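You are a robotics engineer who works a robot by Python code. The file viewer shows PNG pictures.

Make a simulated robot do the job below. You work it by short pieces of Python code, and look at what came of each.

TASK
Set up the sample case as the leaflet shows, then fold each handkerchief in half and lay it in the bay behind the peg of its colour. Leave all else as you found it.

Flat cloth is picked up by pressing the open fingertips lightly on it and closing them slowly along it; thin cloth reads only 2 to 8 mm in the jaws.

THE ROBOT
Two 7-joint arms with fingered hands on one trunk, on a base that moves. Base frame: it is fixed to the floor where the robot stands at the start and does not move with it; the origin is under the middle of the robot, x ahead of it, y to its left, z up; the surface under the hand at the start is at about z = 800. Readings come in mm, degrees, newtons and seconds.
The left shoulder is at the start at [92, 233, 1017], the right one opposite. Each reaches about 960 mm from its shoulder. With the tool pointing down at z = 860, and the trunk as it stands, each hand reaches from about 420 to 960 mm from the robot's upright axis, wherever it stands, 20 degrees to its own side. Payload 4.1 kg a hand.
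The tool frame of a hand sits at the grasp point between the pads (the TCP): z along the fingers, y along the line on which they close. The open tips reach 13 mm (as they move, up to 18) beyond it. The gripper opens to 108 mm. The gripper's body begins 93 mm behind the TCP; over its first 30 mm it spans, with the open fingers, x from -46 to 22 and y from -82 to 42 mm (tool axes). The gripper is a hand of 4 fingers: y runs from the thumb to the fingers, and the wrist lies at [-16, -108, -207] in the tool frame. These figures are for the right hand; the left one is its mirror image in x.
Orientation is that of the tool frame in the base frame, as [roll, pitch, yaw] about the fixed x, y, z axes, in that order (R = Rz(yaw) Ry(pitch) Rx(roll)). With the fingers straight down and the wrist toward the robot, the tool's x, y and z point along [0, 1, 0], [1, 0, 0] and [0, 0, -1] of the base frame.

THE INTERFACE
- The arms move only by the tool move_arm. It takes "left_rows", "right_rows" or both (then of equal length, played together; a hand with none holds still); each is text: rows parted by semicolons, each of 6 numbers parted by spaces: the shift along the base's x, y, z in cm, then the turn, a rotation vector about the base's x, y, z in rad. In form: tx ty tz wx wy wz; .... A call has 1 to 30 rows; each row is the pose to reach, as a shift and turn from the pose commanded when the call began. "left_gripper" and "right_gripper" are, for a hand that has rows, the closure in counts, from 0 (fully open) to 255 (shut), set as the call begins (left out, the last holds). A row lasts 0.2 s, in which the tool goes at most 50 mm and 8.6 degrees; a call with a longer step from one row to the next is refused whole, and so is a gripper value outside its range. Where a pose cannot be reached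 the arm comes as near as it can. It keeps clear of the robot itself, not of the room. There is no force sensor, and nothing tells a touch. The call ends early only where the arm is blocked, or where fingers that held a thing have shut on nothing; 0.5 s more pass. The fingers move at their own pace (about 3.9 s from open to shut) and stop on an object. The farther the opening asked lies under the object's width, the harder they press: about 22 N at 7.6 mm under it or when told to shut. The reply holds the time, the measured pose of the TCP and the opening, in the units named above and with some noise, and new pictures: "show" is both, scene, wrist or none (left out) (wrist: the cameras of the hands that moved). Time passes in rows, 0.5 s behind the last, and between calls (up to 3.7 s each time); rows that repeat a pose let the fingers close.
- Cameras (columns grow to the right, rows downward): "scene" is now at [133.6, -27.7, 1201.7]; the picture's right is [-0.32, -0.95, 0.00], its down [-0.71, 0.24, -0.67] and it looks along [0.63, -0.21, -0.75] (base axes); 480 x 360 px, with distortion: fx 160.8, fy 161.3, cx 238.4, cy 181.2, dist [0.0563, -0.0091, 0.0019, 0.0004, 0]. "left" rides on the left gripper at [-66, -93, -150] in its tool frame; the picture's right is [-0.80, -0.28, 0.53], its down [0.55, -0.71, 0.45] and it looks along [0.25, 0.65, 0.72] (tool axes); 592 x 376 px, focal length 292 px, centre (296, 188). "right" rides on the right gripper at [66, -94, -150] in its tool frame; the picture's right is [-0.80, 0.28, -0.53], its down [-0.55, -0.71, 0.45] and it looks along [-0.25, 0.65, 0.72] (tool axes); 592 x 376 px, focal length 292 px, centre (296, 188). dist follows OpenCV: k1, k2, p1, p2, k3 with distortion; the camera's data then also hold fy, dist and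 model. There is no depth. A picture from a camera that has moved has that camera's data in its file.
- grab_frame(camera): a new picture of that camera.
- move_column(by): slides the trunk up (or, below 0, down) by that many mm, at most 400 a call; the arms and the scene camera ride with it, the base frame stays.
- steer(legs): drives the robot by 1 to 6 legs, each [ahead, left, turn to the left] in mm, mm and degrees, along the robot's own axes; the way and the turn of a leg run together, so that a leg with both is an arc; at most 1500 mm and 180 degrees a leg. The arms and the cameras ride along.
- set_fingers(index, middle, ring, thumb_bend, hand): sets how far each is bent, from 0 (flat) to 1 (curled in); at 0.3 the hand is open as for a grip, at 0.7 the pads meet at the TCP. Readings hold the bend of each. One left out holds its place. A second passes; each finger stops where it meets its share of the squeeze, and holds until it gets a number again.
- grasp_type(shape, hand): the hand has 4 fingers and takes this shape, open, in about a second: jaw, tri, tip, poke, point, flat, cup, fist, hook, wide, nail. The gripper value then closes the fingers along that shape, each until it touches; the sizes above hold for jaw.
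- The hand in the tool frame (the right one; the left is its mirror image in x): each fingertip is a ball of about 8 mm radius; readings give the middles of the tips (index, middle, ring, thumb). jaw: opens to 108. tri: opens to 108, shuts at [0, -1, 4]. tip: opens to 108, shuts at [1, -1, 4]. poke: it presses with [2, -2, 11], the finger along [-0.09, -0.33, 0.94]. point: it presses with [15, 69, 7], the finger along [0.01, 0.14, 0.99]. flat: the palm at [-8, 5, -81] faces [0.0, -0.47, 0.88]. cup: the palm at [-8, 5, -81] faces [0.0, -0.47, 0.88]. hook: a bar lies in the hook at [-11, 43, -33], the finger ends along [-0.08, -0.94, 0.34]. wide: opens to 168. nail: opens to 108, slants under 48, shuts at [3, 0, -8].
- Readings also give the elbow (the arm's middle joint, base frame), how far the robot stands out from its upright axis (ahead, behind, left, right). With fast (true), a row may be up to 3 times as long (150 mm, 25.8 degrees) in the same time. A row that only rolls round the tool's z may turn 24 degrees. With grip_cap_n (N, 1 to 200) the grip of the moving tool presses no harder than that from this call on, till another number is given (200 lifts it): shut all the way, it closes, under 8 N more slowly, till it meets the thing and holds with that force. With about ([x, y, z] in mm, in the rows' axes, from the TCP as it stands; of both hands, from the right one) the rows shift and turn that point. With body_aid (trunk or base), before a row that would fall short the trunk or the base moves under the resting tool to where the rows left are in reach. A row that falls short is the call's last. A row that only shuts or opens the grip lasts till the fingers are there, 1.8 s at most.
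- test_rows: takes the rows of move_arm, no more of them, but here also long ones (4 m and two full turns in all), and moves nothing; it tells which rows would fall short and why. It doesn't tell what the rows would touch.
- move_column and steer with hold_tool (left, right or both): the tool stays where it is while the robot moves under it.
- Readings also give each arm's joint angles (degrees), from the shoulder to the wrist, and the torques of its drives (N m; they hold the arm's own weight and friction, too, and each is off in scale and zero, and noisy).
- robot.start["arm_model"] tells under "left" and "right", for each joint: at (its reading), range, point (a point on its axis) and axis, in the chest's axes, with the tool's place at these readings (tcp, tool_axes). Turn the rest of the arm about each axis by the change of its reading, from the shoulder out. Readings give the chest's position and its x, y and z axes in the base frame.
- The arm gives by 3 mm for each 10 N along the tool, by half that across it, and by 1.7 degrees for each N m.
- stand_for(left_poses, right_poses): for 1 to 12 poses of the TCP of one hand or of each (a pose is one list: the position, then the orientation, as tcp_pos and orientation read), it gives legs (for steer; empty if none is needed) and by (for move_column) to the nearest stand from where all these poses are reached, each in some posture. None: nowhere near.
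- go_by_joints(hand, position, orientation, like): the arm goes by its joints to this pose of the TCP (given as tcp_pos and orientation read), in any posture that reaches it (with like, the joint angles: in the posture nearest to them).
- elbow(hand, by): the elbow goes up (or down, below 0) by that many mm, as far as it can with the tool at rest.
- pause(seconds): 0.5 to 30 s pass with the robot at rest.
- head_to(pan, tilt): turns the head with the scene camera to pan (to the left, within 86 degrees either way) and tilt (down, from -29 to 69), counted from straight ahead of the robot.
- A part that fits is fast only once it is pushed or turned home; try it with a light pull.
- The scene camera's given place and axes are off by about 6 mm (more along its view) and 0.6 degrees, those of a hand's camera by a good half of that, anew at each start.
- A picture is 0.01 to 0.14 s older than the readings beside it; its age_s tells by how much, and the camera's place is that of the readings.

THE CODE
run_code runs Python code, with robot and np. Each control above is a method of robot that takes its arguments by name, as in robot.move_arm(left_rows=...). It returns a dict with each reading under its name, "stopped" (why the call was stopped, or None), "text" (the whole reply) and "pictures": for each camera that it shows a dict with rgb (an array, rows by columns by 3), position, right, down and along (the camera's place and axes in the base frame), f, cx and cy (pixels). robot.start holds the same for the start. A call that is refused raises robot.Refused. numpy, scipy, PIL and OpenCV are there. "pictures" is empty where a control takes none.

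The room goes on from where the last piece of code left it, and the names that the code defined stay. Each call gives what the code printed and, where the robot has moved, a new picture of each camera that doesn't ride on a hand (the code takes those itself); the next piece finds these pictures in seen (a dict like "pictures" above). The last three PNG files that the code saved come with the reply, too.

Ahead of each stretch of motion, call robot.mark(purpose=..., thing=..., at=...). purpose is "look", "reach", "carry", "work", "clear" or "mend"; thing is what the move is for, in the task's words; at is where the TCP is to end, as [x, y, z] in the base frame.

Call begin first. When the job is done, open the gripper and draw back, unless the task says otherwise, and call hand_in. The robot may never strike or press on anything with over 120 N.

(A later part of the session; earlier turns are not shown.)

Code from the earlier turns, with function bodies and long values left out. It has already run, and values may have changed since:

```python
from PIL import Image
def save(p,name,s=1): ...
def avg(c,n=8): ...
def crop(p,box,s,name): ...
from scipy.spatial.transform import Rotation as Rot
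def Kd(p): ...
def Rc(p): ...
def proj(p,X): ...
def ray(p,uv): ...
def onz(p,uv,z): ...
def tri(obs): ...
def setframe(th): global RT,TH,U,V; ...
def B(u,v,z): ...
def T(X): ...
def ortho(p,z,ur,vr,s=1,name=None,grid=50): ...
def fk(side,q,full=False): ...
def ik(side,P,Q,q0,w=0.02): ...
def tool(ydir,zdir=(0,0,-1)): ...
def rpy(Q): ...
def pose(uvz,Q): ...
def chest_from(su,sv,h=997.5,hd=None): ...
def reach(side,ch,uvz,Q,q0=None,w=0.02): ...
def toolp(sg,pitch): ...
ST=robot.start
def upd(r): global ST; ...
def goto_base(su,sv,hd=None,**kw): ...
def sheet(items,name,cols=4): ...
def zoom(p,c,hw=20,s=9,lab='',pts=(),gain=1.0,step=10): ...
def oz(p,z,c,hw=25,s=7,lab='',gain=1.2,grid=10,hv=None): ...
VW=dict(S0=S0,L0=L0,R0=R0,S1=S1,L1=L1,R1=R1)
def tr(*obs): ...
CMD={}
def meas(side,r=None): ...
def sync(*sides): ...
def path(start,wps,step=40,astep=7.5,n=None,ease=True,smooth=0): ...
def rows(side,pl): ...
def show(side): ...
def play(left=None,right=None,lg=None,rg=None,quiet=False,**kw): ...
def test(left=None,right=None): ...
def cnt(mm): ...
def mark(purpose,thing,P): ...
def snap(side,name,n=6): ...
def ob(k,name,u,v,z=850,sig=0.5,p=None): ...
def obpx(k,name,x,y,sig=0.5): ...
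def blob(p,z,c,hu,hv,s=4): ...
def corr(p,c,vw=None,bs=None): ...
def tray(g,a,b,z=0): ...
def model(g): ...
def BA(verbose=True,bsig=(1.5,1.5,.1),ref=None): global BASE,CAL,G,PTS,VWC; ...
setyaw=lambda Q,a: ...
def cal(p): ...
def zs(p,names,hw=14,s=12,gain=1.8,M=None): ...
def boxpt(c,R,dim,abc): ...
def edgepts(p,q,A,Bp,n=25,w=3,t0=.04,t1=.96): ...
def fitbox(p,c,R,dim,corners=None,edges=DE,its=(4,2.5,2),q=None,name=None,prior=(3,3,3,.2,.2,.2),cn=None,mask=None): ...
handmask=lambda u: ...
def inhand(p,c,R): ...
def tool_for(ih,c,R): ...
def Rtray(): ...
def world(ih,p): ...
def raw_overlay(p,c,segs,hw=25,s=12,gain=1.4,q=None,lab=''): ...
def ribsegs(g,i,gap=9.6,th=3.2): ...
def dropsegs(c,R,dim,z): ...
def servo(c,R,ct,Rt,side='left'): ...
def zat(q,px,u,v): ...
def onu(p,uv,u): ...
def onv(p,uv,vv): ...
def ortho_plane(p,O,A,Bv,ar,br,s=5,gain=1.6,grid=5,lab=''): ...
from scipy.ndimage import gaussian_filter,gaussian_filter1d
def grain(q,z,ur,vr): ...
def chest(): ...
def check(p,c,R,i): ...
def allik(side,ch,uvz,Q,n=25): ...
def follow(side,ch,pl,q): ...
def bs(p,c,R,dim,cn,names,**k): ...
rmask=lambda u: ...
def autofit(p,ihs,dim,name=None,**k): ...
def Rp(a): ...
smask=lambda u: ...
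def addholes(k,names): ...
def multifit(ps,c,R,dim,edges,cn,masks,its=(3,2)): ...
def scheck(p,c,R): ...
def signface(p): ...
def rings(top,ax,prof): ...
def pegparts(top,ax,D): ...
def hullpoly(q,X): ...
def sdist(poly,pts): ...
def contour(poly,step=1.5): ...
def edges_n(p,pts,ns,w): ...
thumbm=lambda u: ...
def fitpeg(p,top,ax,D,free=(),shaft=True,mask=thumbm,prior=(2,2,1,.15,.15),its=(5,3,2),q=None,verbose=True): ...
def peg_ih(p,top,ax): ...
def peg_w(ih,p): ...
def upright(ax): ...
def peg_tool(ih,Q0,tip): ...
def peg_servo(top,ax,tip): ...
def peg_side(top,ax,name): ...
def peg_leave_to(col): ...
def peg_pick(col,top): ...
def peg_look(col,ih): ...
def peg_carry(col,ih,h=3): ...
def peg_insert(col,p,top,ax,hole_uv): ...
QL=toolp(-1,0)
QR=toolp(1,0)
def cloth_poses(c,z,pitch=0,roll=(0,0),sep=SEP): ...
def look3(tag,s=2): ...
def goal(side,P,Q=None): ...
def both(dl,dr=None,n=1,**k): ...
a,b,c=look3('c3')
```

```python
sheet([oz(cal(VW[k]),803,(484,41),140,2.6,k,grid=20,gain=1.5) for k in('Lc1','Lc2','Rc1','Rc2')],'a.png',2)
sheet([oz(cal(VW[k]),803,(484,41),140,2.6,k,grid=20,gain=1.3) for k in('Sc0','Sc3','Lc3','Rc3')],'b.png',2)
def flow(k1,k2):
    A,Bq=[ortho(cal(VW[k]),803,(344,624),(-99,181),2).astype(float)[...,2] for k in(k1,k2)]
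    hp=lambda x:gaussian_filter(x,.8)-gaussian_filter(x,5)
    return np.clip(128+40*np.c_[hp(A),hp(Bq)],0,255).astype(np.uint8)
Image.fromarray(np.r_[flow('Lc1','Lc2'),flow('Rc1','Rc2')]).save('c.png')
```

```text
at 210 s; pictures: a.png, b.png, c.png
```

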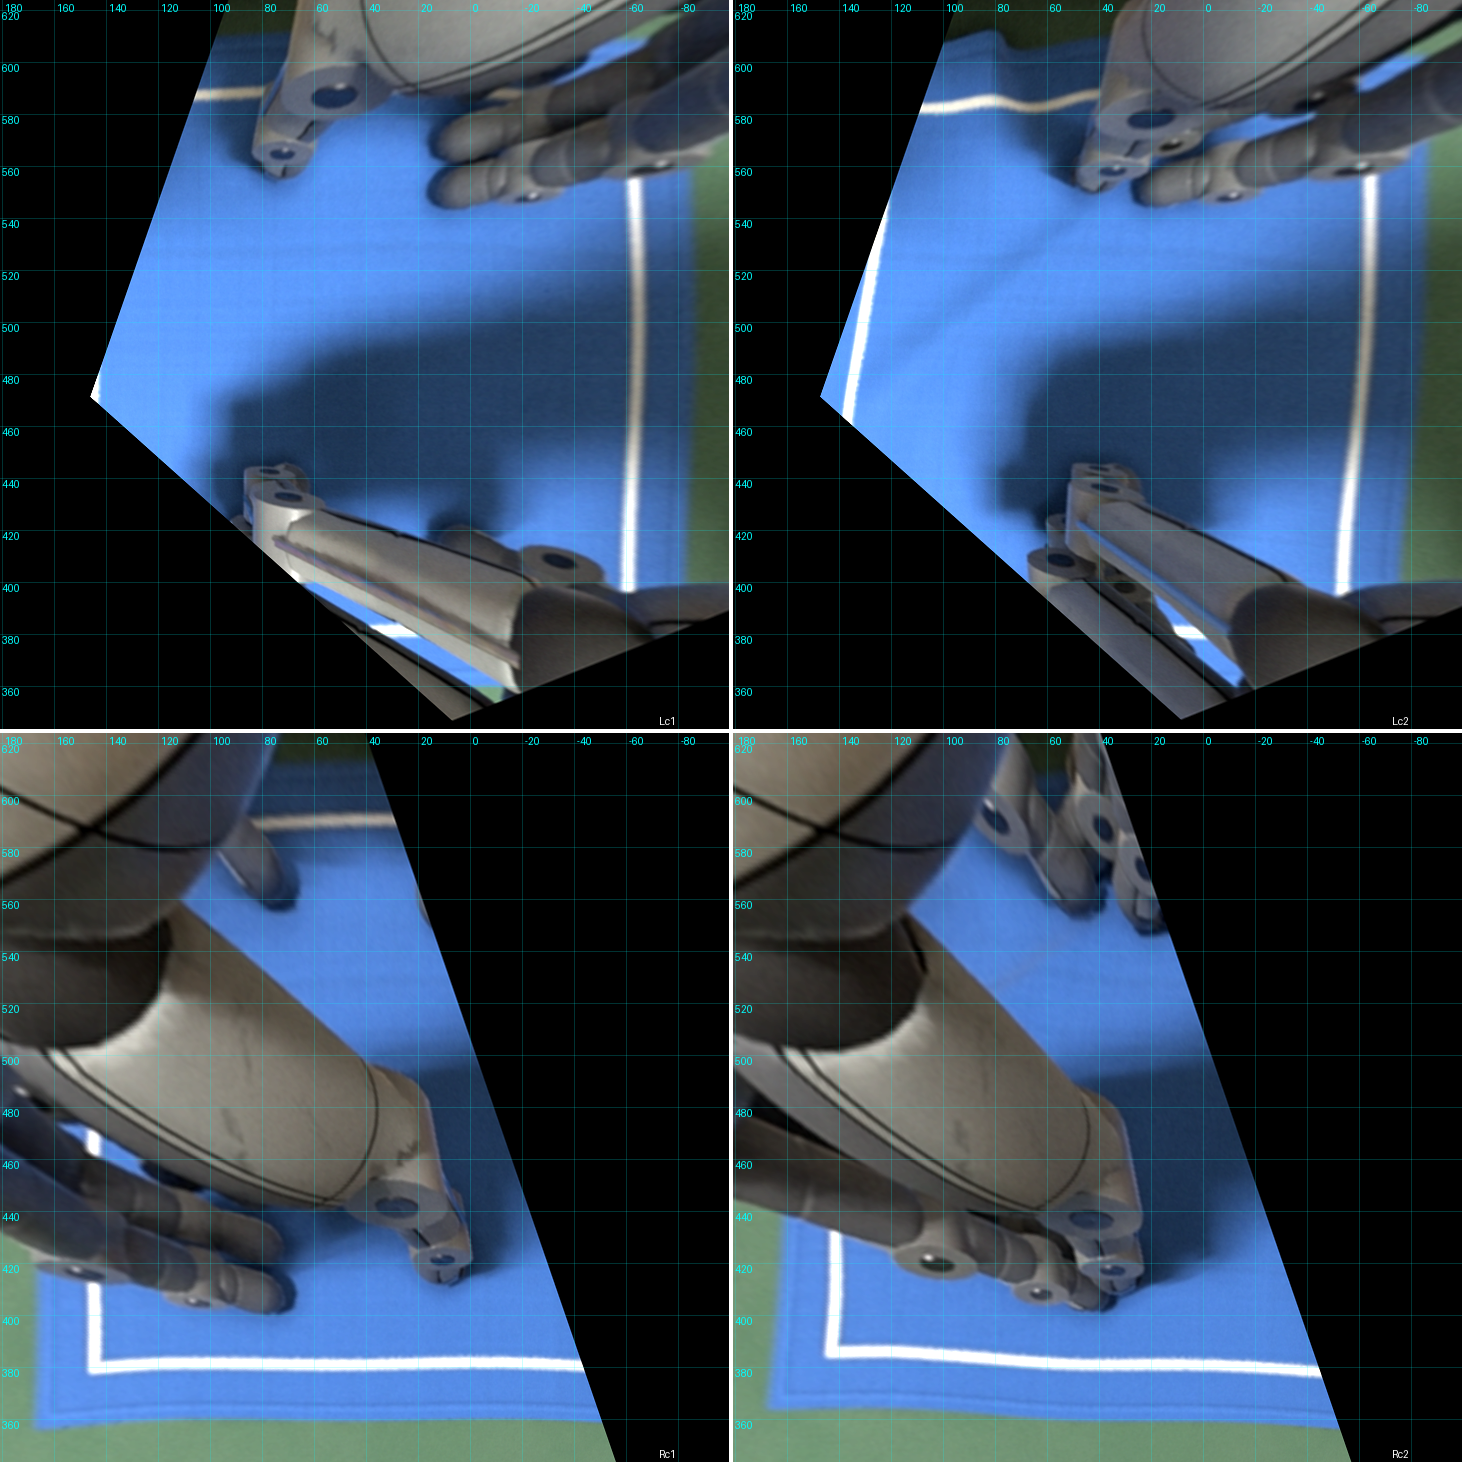

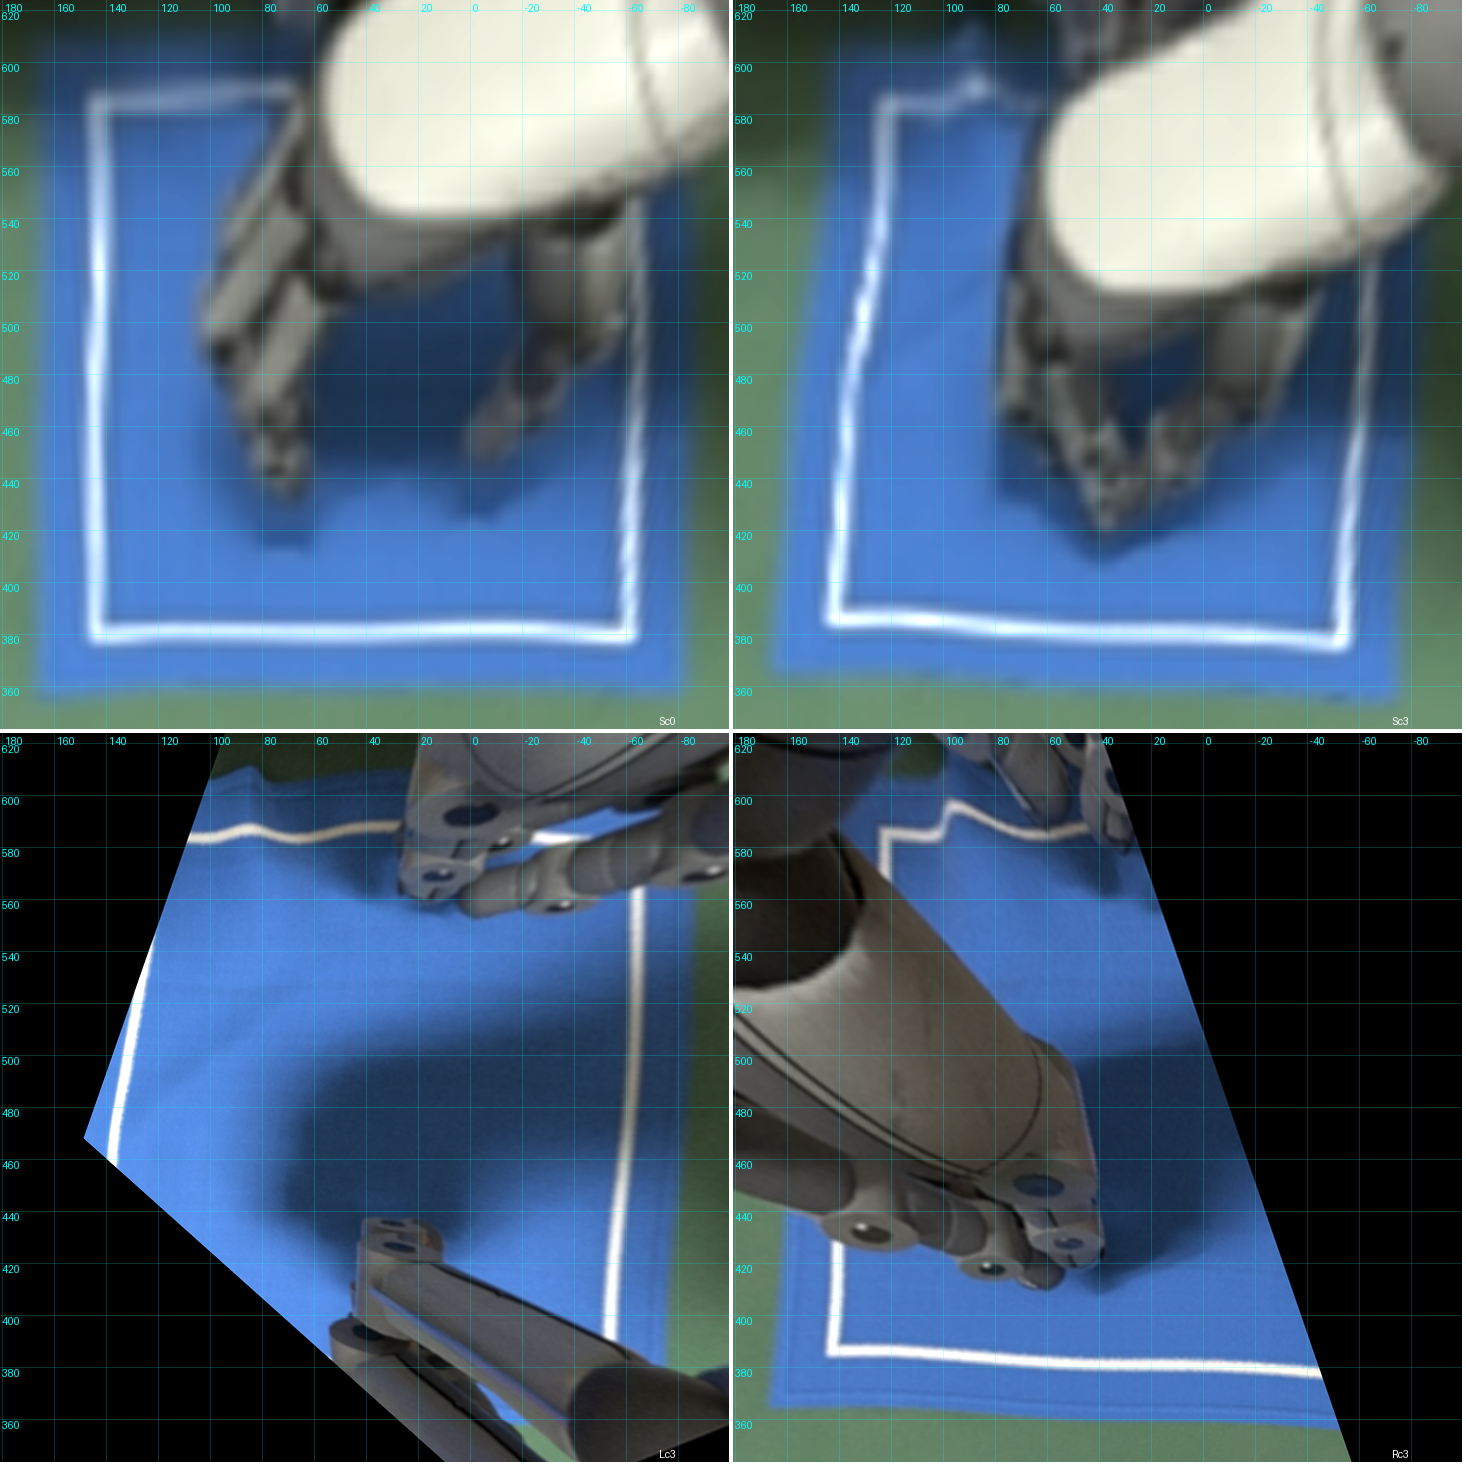

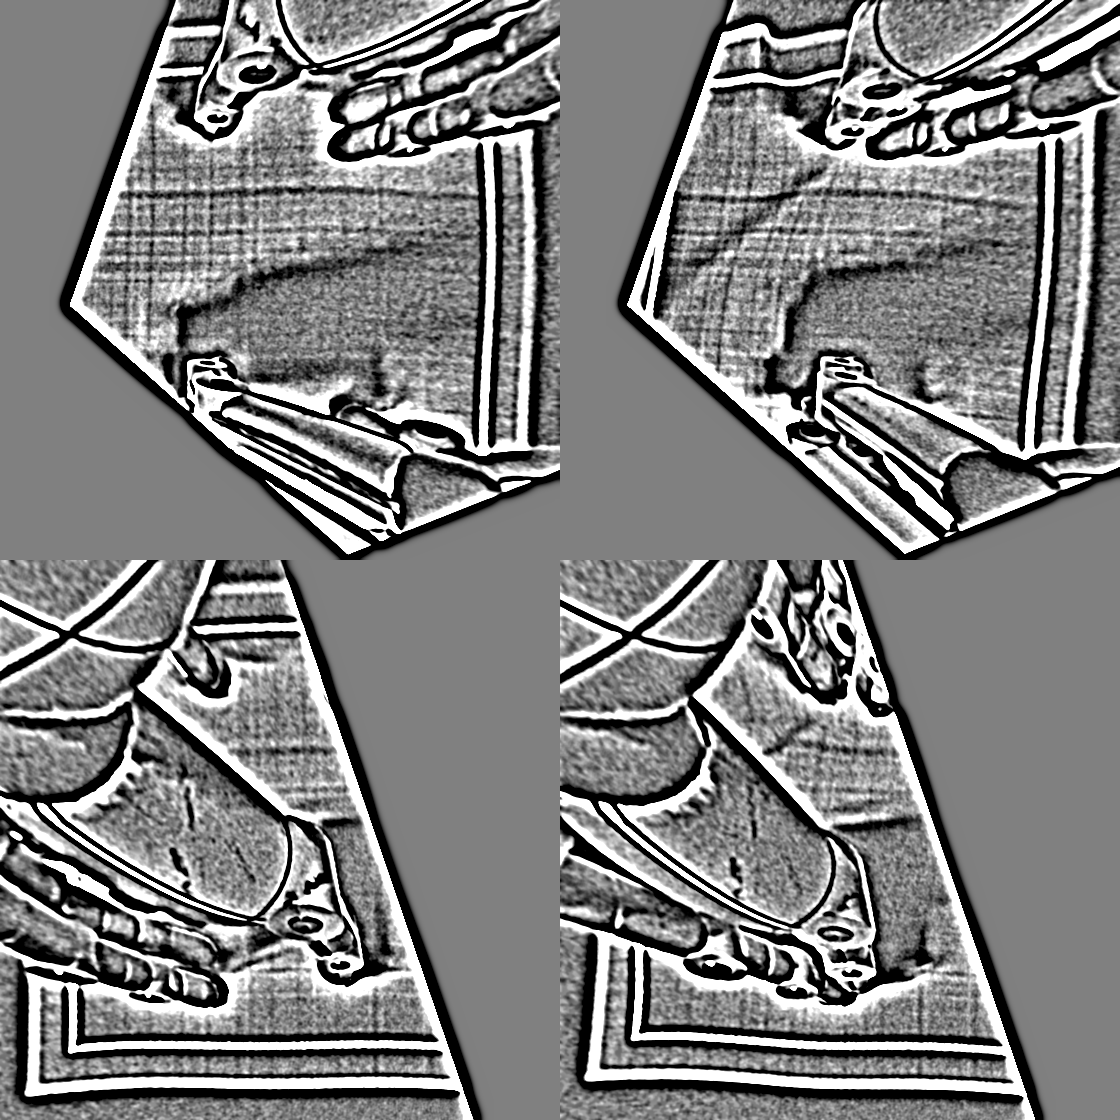

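```python
mark('mend','blue handkerchief',B(556,30,814))
OFF={s:meas(s)[0]-CMD[s][0] for s in('left','right')}
def at(side,u,v,z,Q=None): return (B(u,v,z)-OFF[side],CMD[side][1] if Q is None else Q)
rollU=lambda Q,a:Rot.from_rotvec(U*np.radians(a)).as_matrix()@Q
QL1=rollU(QL,-0.8); QR1=rollU(QR,0.8)
print((QL1@[0,-50,3])[2],(QL1@[0,50,4])[2],(QR1@[0,-50,3])[2],(QR1@[0,50,4])[2])
play(left=path(CMD['left'],[at('left',556,31,826,QL1)],n=14,ease=False),right=path(CMD['right'],[at('right',414,44,826,QR1)],n=14,ease=False),lg=cnt(90),rg=cnt(90),grip_cap_n=200)
print(ST['left_fingertips'],ST['right_fingertips'])
play(left=[at('left',556,31,z) for z in(818,813.7)],right=[at('right',414,44,z) for z in(817,811)])
print(ST['left_fingertips'],ST['right_fingertips'])
a,b,c=look3('c4')
```

```text
-3.6978165889851757 -3.3015010790799533 -3.6978165889851757 -3.3015010790799533
left uvz [556.4  30.5 826.1] err [-0.6 -1.2  0.8] rot [-0.  -0.1 -0.1] open 90.5 q [65.4, 30.6, -57.1, 105.9, 79.8, -66.1, -9.5]
right uvz [414.   44.3 825.7] err [-1.1  0.2  0.3] rot [-0.1  0.  -0.2] open 89.6 q [51.1, 55.9, -53.0, 141.3, 77.7, -63.8, -0.2]
["left joints allow a turn about the tool's z of: [160.0, -70.0]", "right joints allow a turn about the tool's z of: [10.0, -80.0]"]
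[[-9.9, 52.6, 5.4], [9.3, 53.4, 4.2], [26.8, 53.0, 0.3], [5.8, -52.8, 3.1]] [[8.9, 52.2, 4.5], [-8.8, 52.7, 3.1], [-27.9, 53.4, -0.5], [-6.9, -52.5, 2.4]]
left uvz [555.9  30.4 813.3] err [-1.1 -1.2  0.3] rot [-0.  -0.  -0.1] open 90.5 q [64.3, 30.3, -57.8, 105.4, 78.9, -65.3, -10.1]
right uvz [414.   44.1 812.3] err [-1.1  0.   1.9] rot [-0.  -0.1 -0.2] open 89.3 q [49.5, 55.4, -54.0, 140.7, 75.7, -63.2, -1.1]
["left joints allow a turn about the tool's z of: [160.0, -70.0]", "right joints allow a turn about the tool's z of: [10.0, -80.0]"]
[[-9.9, 52.6, 5.4], [9.3, 53.4, 4.2], [26.8, 53.0, 0.3], [5.8, -52.8, 3.1]] [[8.9, 52.2, 4.5], [-8.6, 51.7, 3.8], [-27.9, 53.4, -0.5], [-6.2, -53.2, 3.3]]
at 214 s; pictures: scene, a.png, b.png
```

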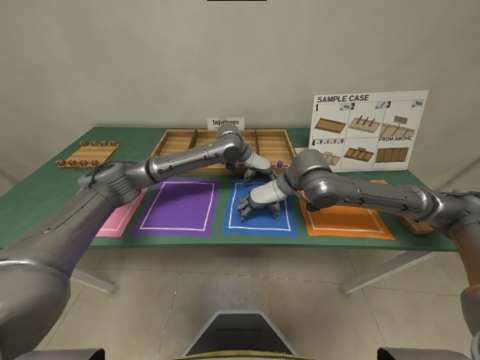

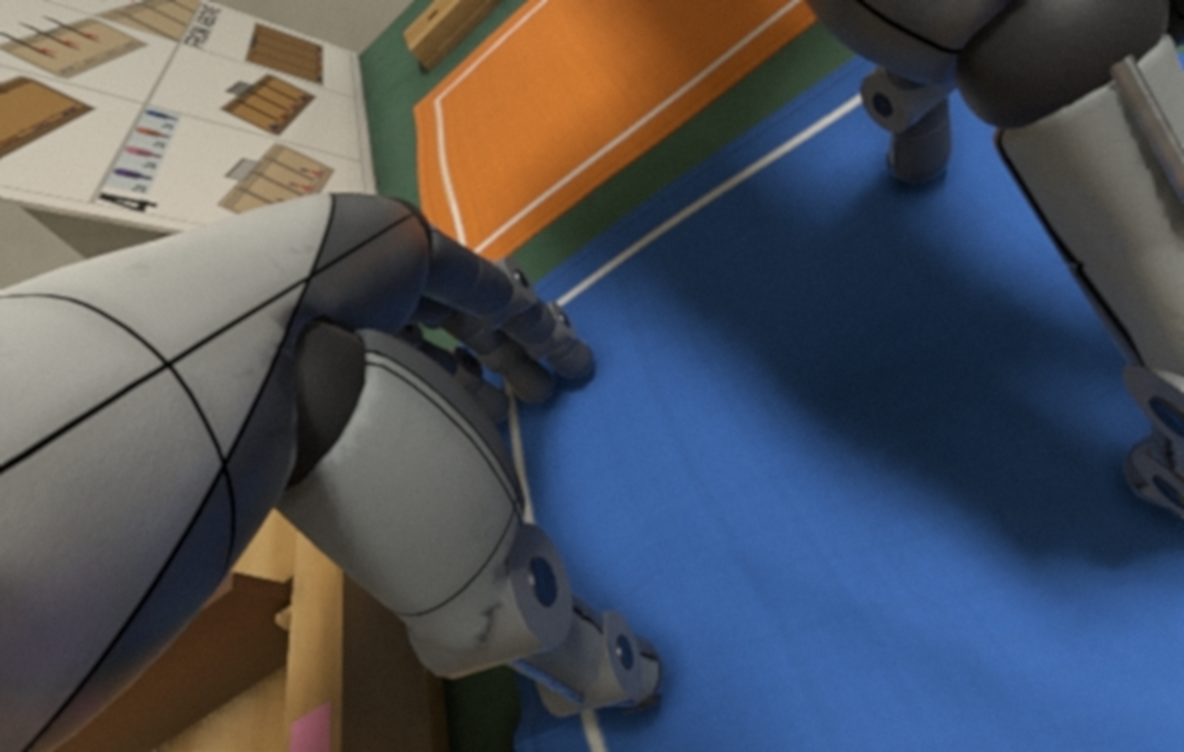

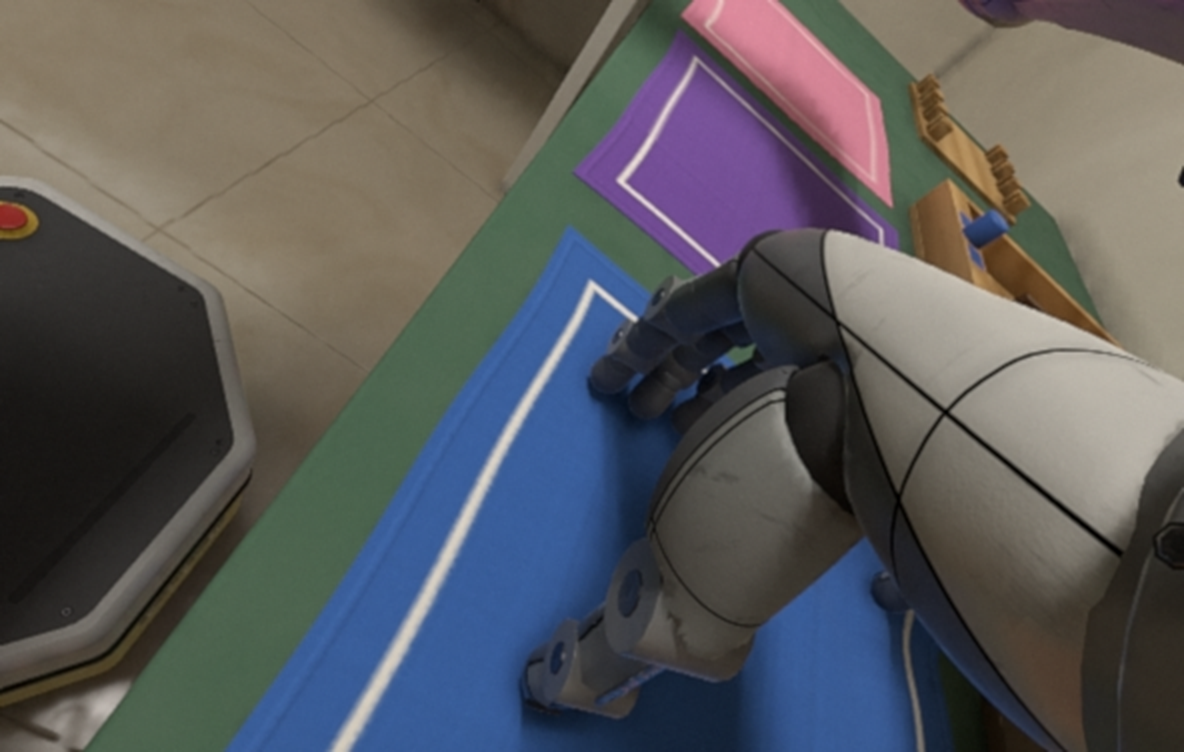

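```python
def hold(n=1,**k): return play(left=[CMD['left']]*n,right=[CMD['right']]*n,**k)
hold(2,lg=cnt(60),rg=cnt(60))
print(ST['left_fingertips'],ST['right_fingertips'])
a,b,c=look3('c5')
sheet([oz(cal(VW[k]),803,(484,41),140,1.8,k,grid=20,gain=1.5) for k in('Lc4','Rc4','Sc4','Lc5','Rc5','Sc5')],'c.png',3)
```

```text
STOPPED stopped in row 2 (right hand): the held thing left the tool; the commanded pose is now the measured one
left uvz [556.   30.6 813.2] err [-1.  -1.1  0.2] rot [-0.  -0.1 -0.1] open 60.1 q [64.3, 30.3, -57.8, 105.5, 78.9, -65.4, -10.0]
right uvz [414.1  44.7 812.8] err [-1.   0.6  2.4] rot [ 0.1 -0.1 -0.2] open 65.7 q [49.6, 55.4, -54.0, 140.8, 75.8, -63.2, -1.0]
["left joints allow a turn about the tool's z of: [160.0, -70.0]", "right joints allow a turn about the tool's z of: [10.0, -80.0]", 'stopped in row 2 (right hand): the held thing left the tool; the commanded pose is now the measured one']
[[-9.0, 36.7, 4.2], [9.0, 36.9, 3.5], [27.3, 37.9, -0.1], [4.0, -38.2, 3.1]] [[8.6, 38.3, 3.5], [-9.9, 40.6, 4.5], [-28.3, 38.2, -0.1], [-5.2, -44.0, 3.0]]
at 216 s; pictures: scene, a.png, b.png, c.png
```

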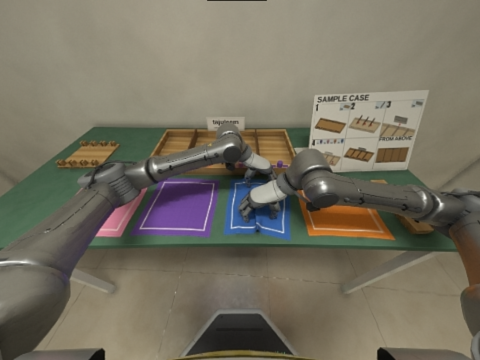

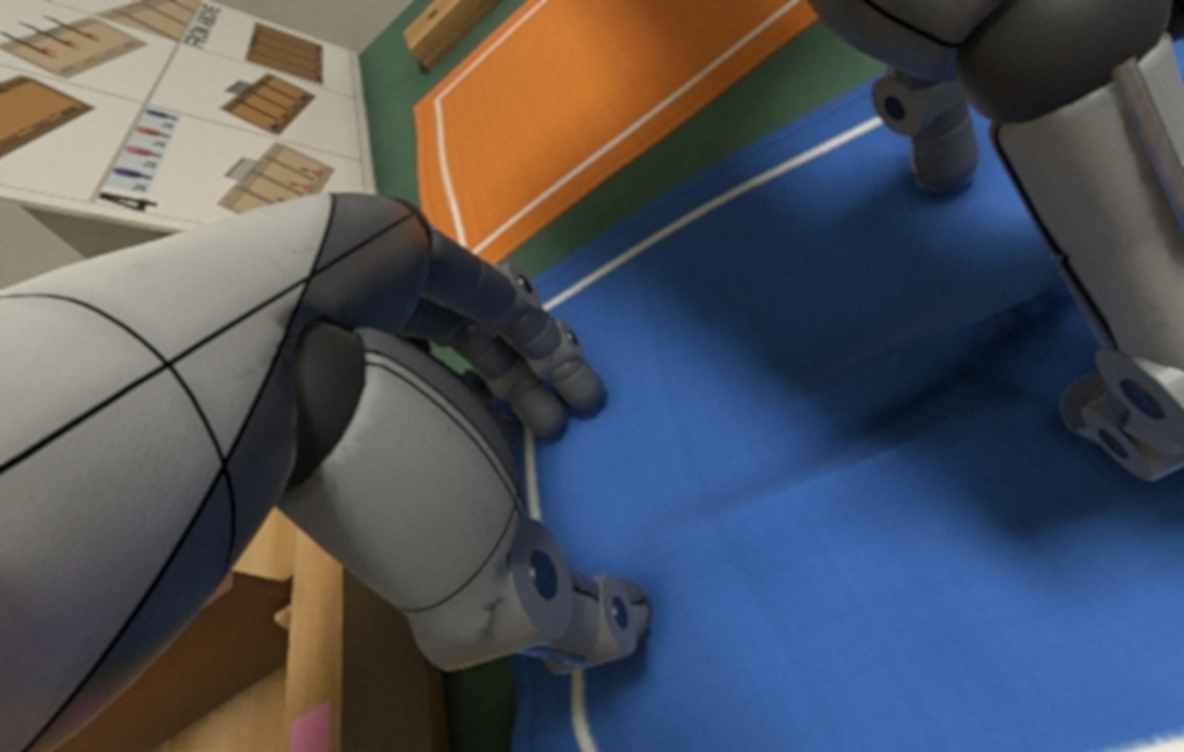

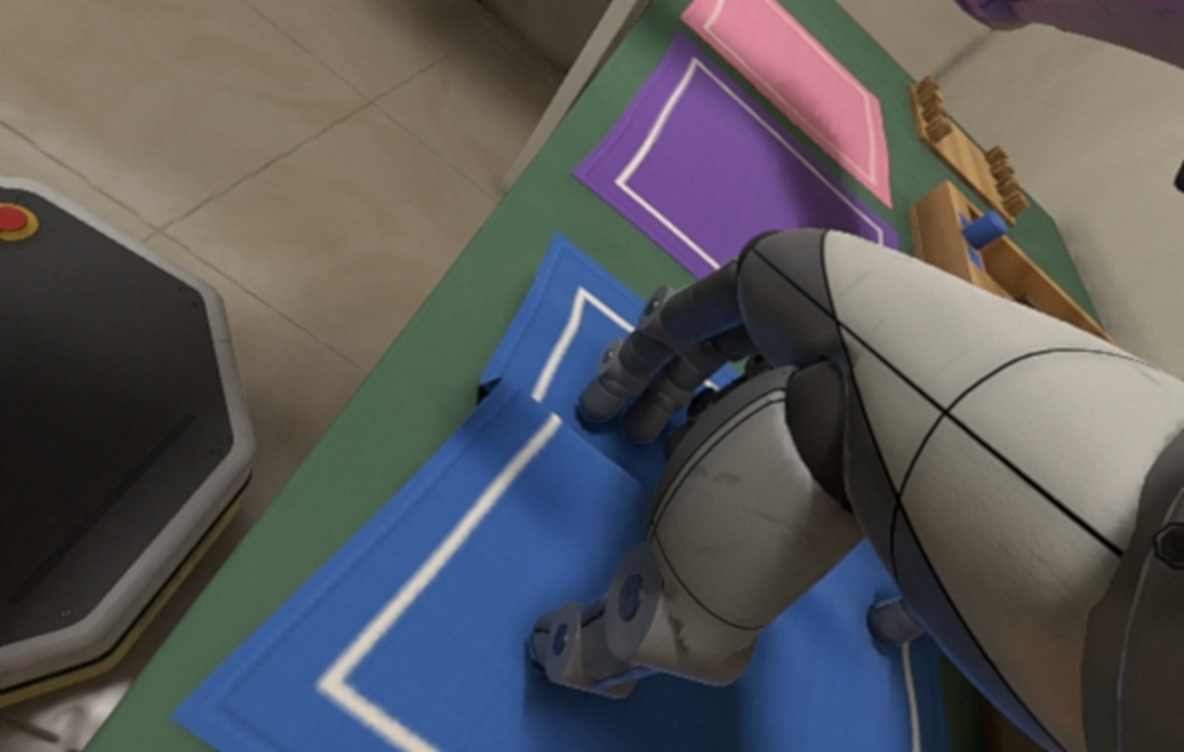

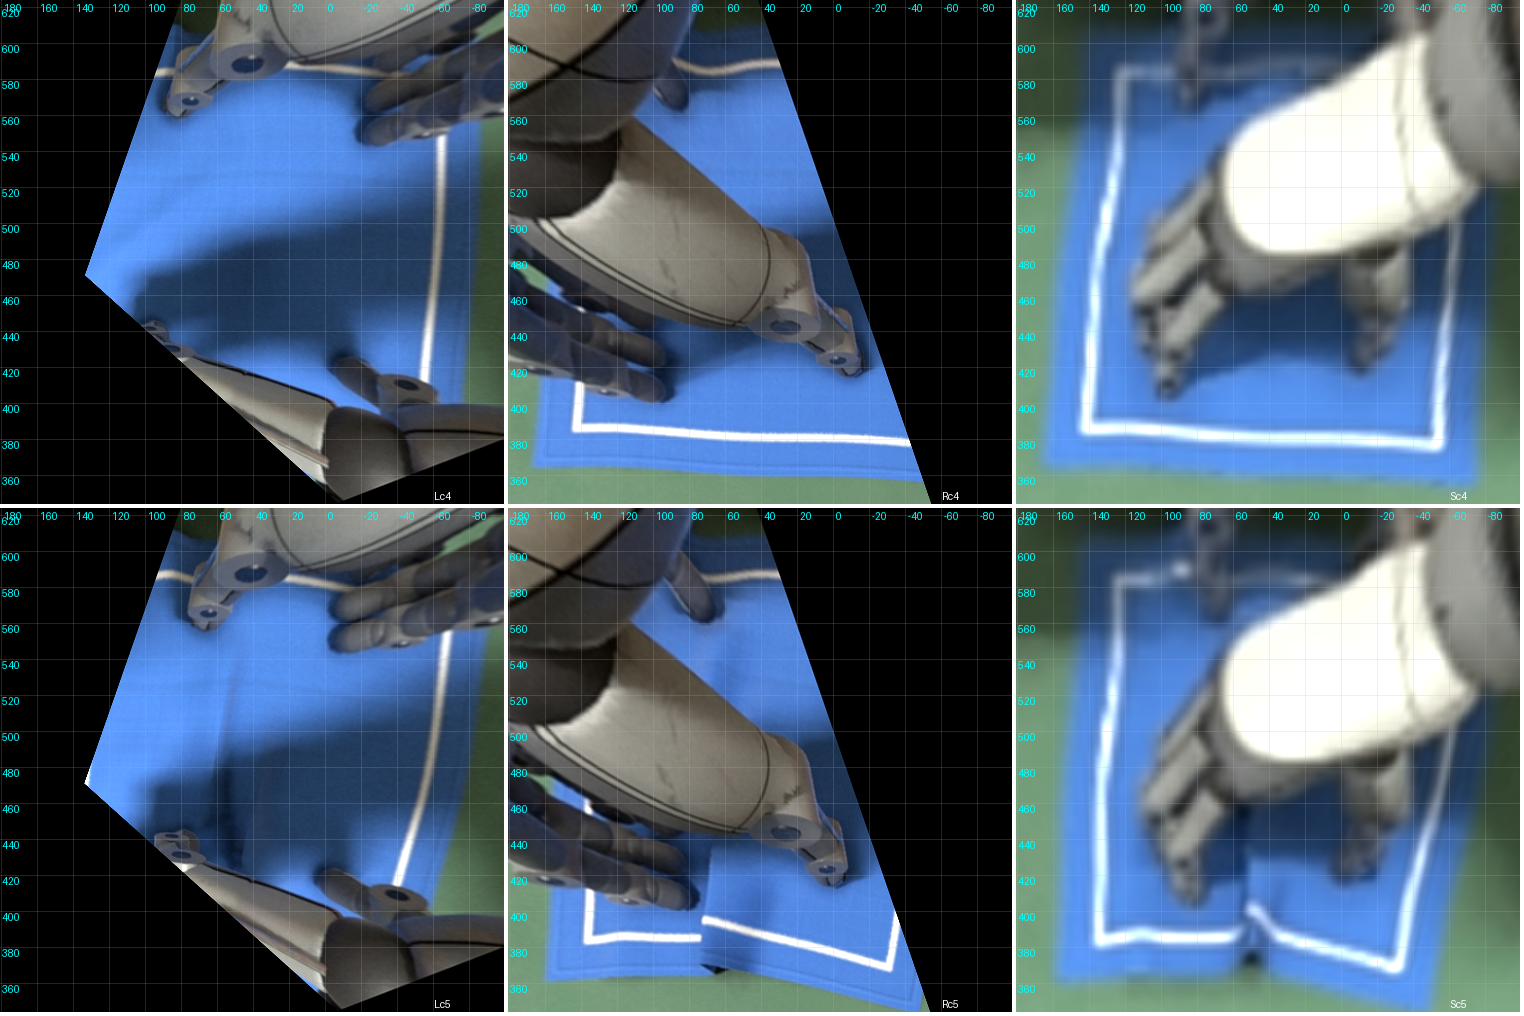

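```python
sync(); OFF={s:np.zeros(3) for s in('left','right')}
Pr=CMD['right'][0]
play(left=[at('left',556,35,817),at('left',556,39.5,818),at('left',556,39.5,817)],right=[(Pr+[0,0,-2.2],CMD['right'][1])]*3,lg=cnt(78))
print(ST['left_fingertips'])
play(left=[at('left',556,39.5,813),at('left',556,39.5,810)])
a,b,c=look3('c6')
r=hold(2,lg=cnt(48),rg=cnt(48))
print(ST['left_fingertips'],ST['right_fingertips'])
a,b,c=look3('c7')
sheet([oz(cal(VW[k]),803,(484,41),140,1.8,k,grid=20,gain=1.5) for k in('Lc6','Rc6','Sc6','Lc7','Rc7','Sc7')],'c.png',3)
```

```text
left uvz [555.6  39.6 817.3] err [-0.4  0.1  0.3] rot [0. 0. 0.] open 77.5 q [64.1, 31.6, -57.2, 106.4, 79.6, -65.7, -10.3]
right uvz [414.4  43.9 813.1] err [ 0.3 -0.7  2.5] rot [-0.5 -0.1 -0. ] open 62.9 q [49.9, 55.3, -54.2, 140.7, 75.6, -63.6, -0.8]
["left joints allow a turn about the tool's z of: [160.0, -70.0]", "right joints allow a turn about the tool's z of: [10.0, -90.0]"]
[[-9.7, 47.0, 3.8], [9.6, 46.9, 3.2], [27.1, 46.5, -0.2], [4.8, -46.6, 2.8]]
left uvz [555.5  39.  812.2] err [-0.5 -0.5  2.2] rot [-0.  -0.1 -0. ] open 77.5 q [63.8, 31.3, -57.5, 106.2, 79.1, -65.4, -10.6]
["left joints allow a turn about the tool's z of: [160.0, -70.0]"]
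STOPPED stopped in row 1 (right hand): the held thing left the tool; the commanded pose is now the measured one
left uvz [555.9  39.5 812.7] err [-0.1  0.   2.7] rot [0. 0. 0.] open 33.5 q [63.9, 31.4, -57.5, 106.2, 79.3, -65.5, -10.5]
right uvz [413.9  46.1 813.5] err [-0.2  1.4  2.9] rot [0. 0. 0.] open 48.7 q [49.7, 55.2, -54.0, 140.8, 75.7, -63.3, -0.8]
["left joints allow a turn about the tool's z of: [160.0, -70.0]", "right joints allow a turn about the tool's z of: [10.0, -90.0]", 'stopped in row 1 (right hand): the held thing left the tool; the commanded pose is now the measured one']
[[-7.3, 15.1, 1.4], [9.8, 21.6, 2.6], [26.6, 26.4, 0.1], [-2.5, -6.6, -3.2]] [[8.7, 32.3, 4.4], [-9.2, 32.7, 5.7], [-27.9, 31.7, 0.0], [-2.7, -32.3, 3.4]]
at 221 s; pictures: scene, a.png, b.png, c.png
```

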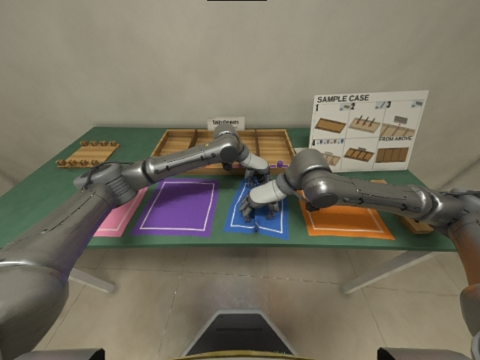

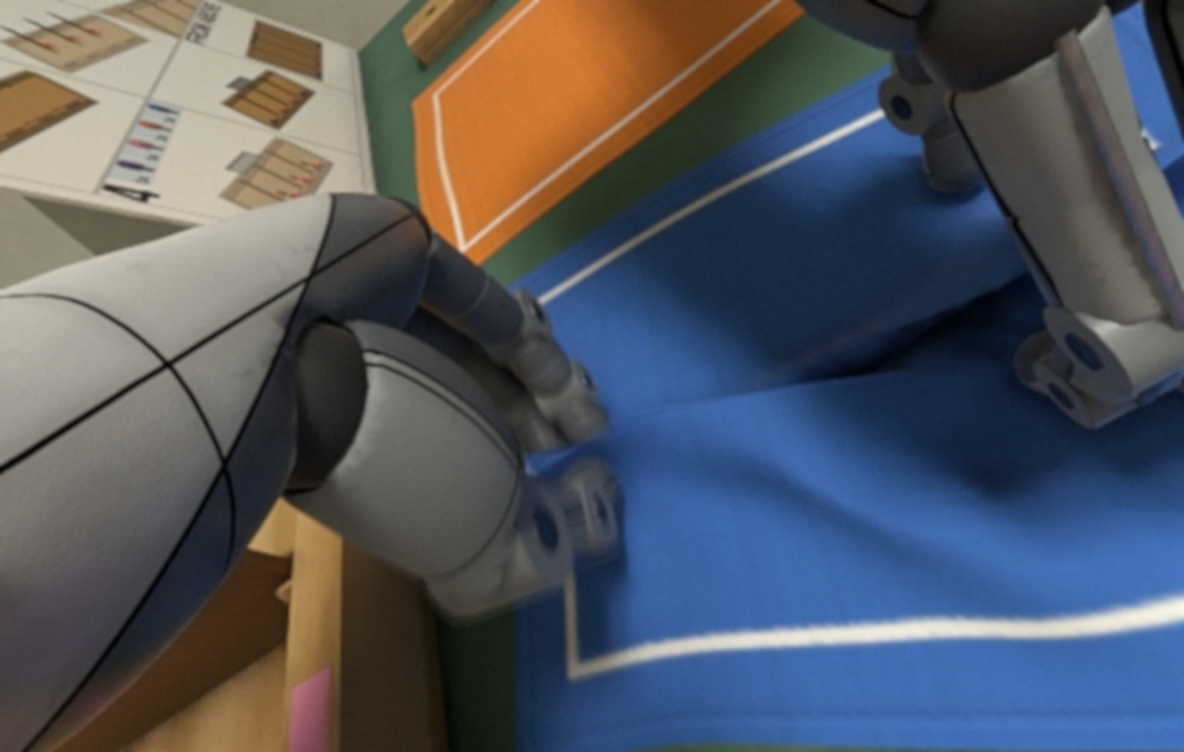

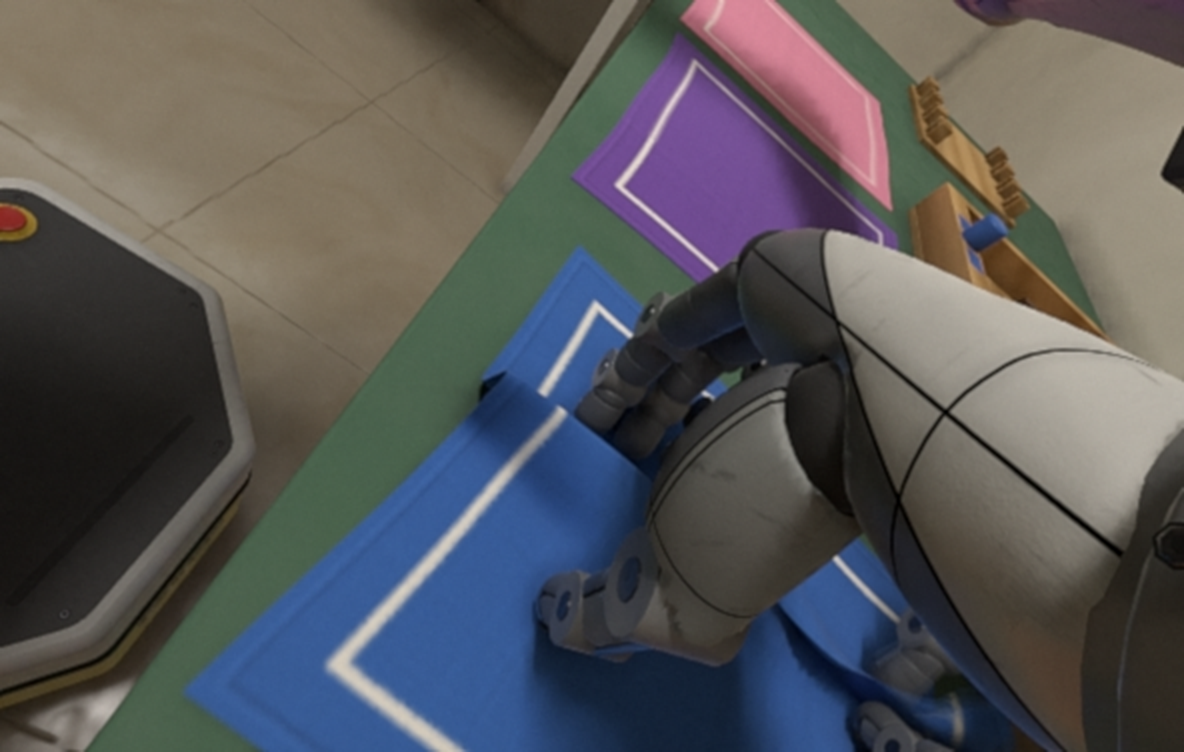

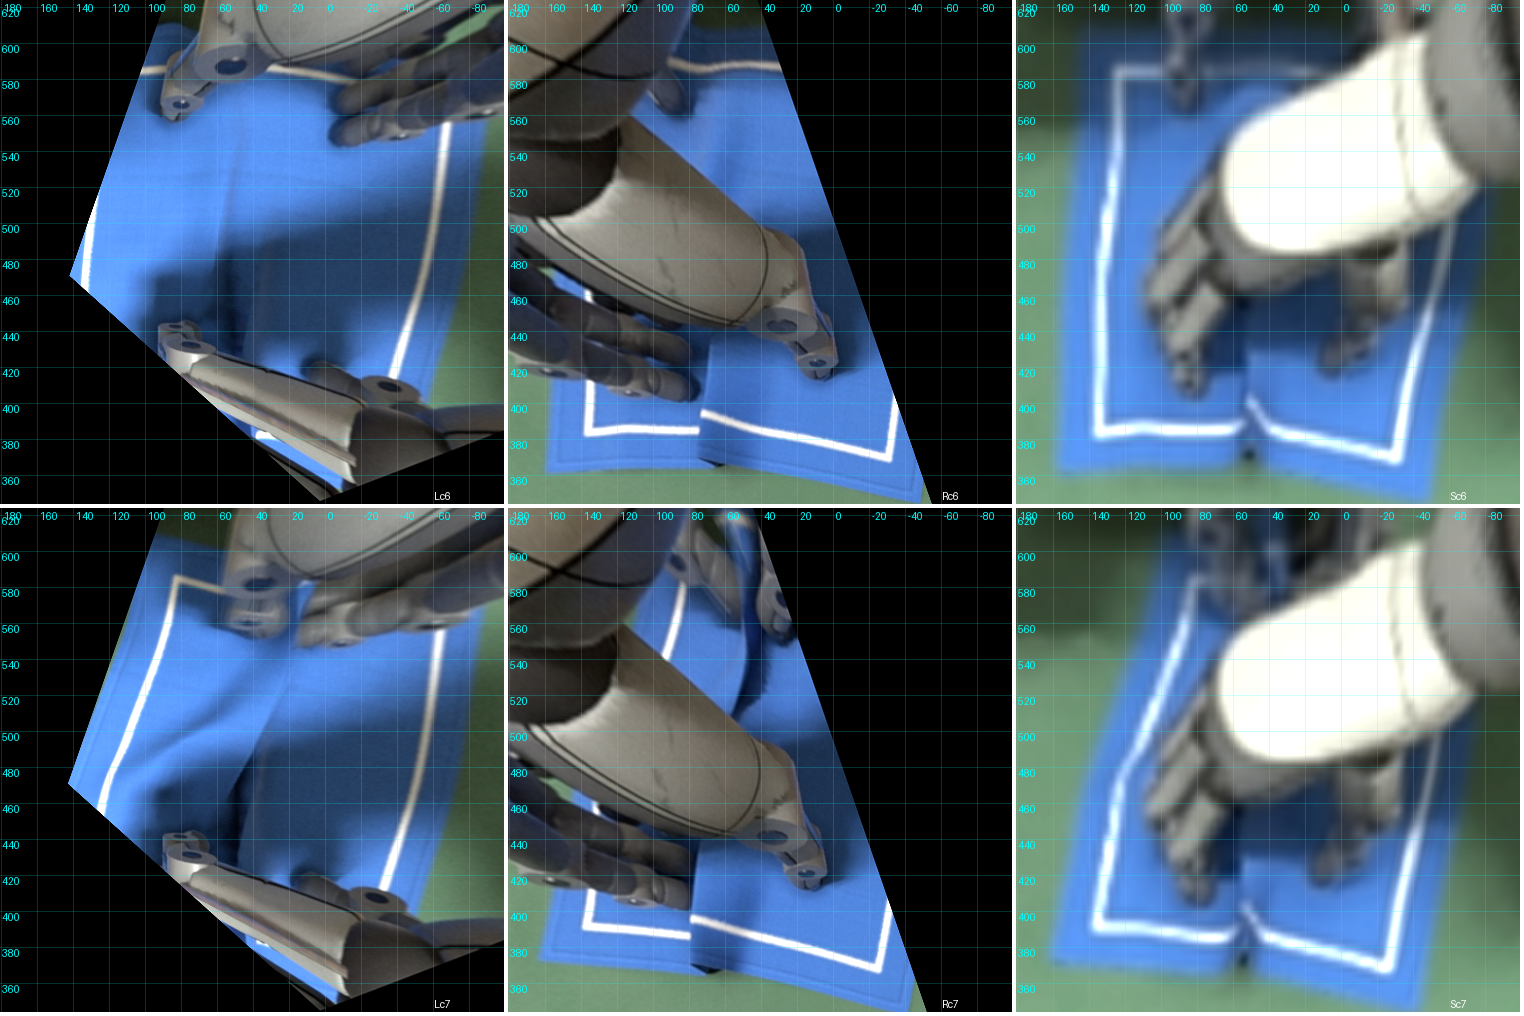

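```python
a,b,c=look3('c8'); 
r=robot.grab_frame(camera='left'); print(r['left_fingertips'],r['left_opening'],r['time_s'])
sheet([oz(cal(c),803,(484,41),140,3,grid=20,gain=1.5),zoom(b,(430,335),55,8,gain=1.8)],'c.png',2)
```

```text
Traceback (most recent call last):
  File "code101", line 3, in <module>
    r=robot.grab_frame(camera='left'); print(r['left_fingertips'],r['left_opening'],r['time_s'])
                                             ~^^^^^^^^^^^^^^^^^^^
KeyError: 'left_fingertips'
at 222 s; pictures: a.png, b.png
```

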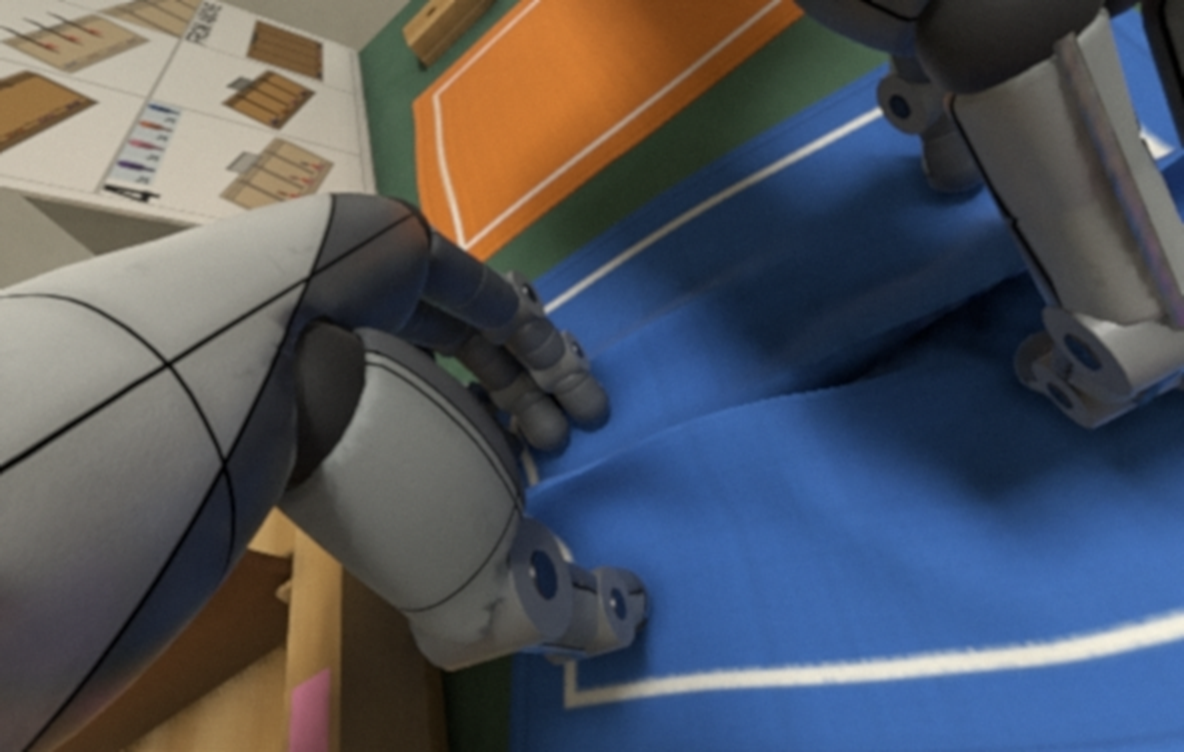

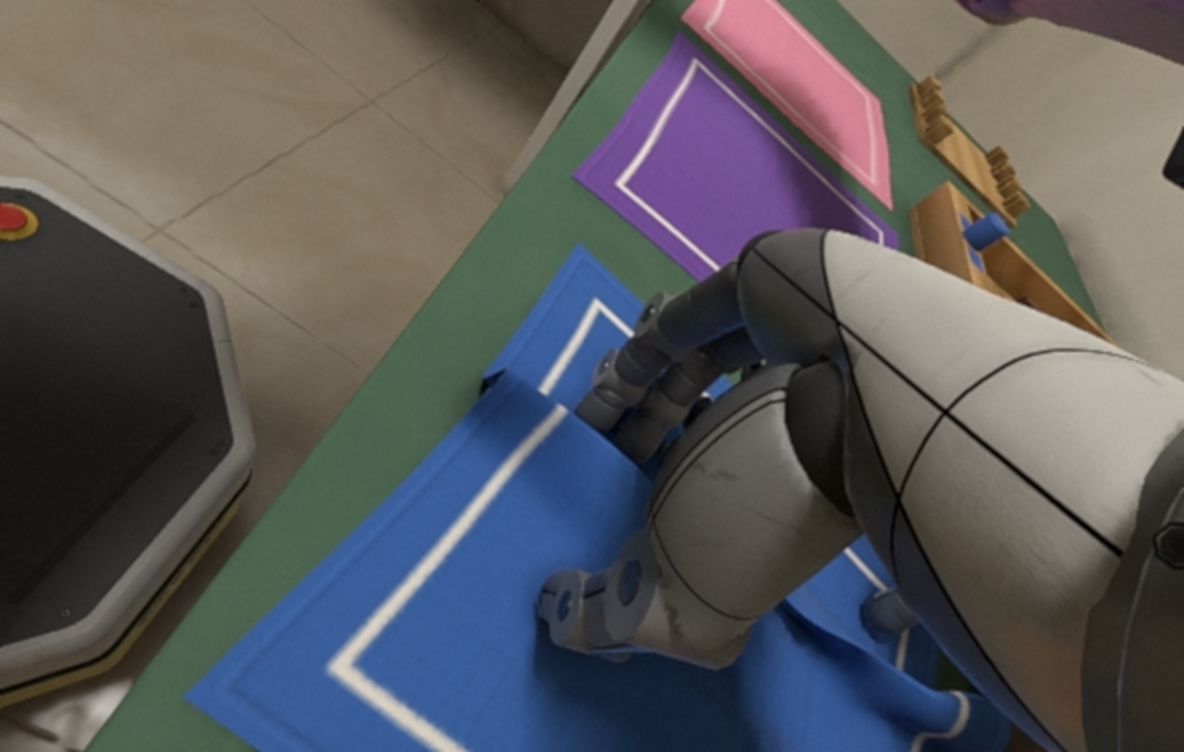

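```python
sheet([oz(cal(c),803,(484,41),140,2.7,grid=20,gain=1.5),oz(cal(a),803,(484,41),140,2.7,grid=20,gain=1.5),oz(cal(b),803,(484,41),140,2.7,grid=20,gain=1.5),zoom(b,(450,335),47,8,gain=1.8)],'c.png',2)
qb=cal(b)
for uv in[(476,345.5),(484,355),(481,366),(460,371),(452,328)]: print(uv,onu(qb,uv,586))
for uv in[(281,204),(272,196)]: print(uv,onu(qb,uv,386))
```

```text
(476, 345.5) [586.   52.8 821.5]
(484, 355) [586.   45.5 826.9]
(481, 366) [586.   37.9 823.5]
(460, 371) [586.   34.6 806.1]
(452, 328) [586.   68.7 801.8]
(281, 204) [386.   53.9 834.7]
(272, 196) [386.   77.3 807. ]
at 222 s; pictures: c.png
```

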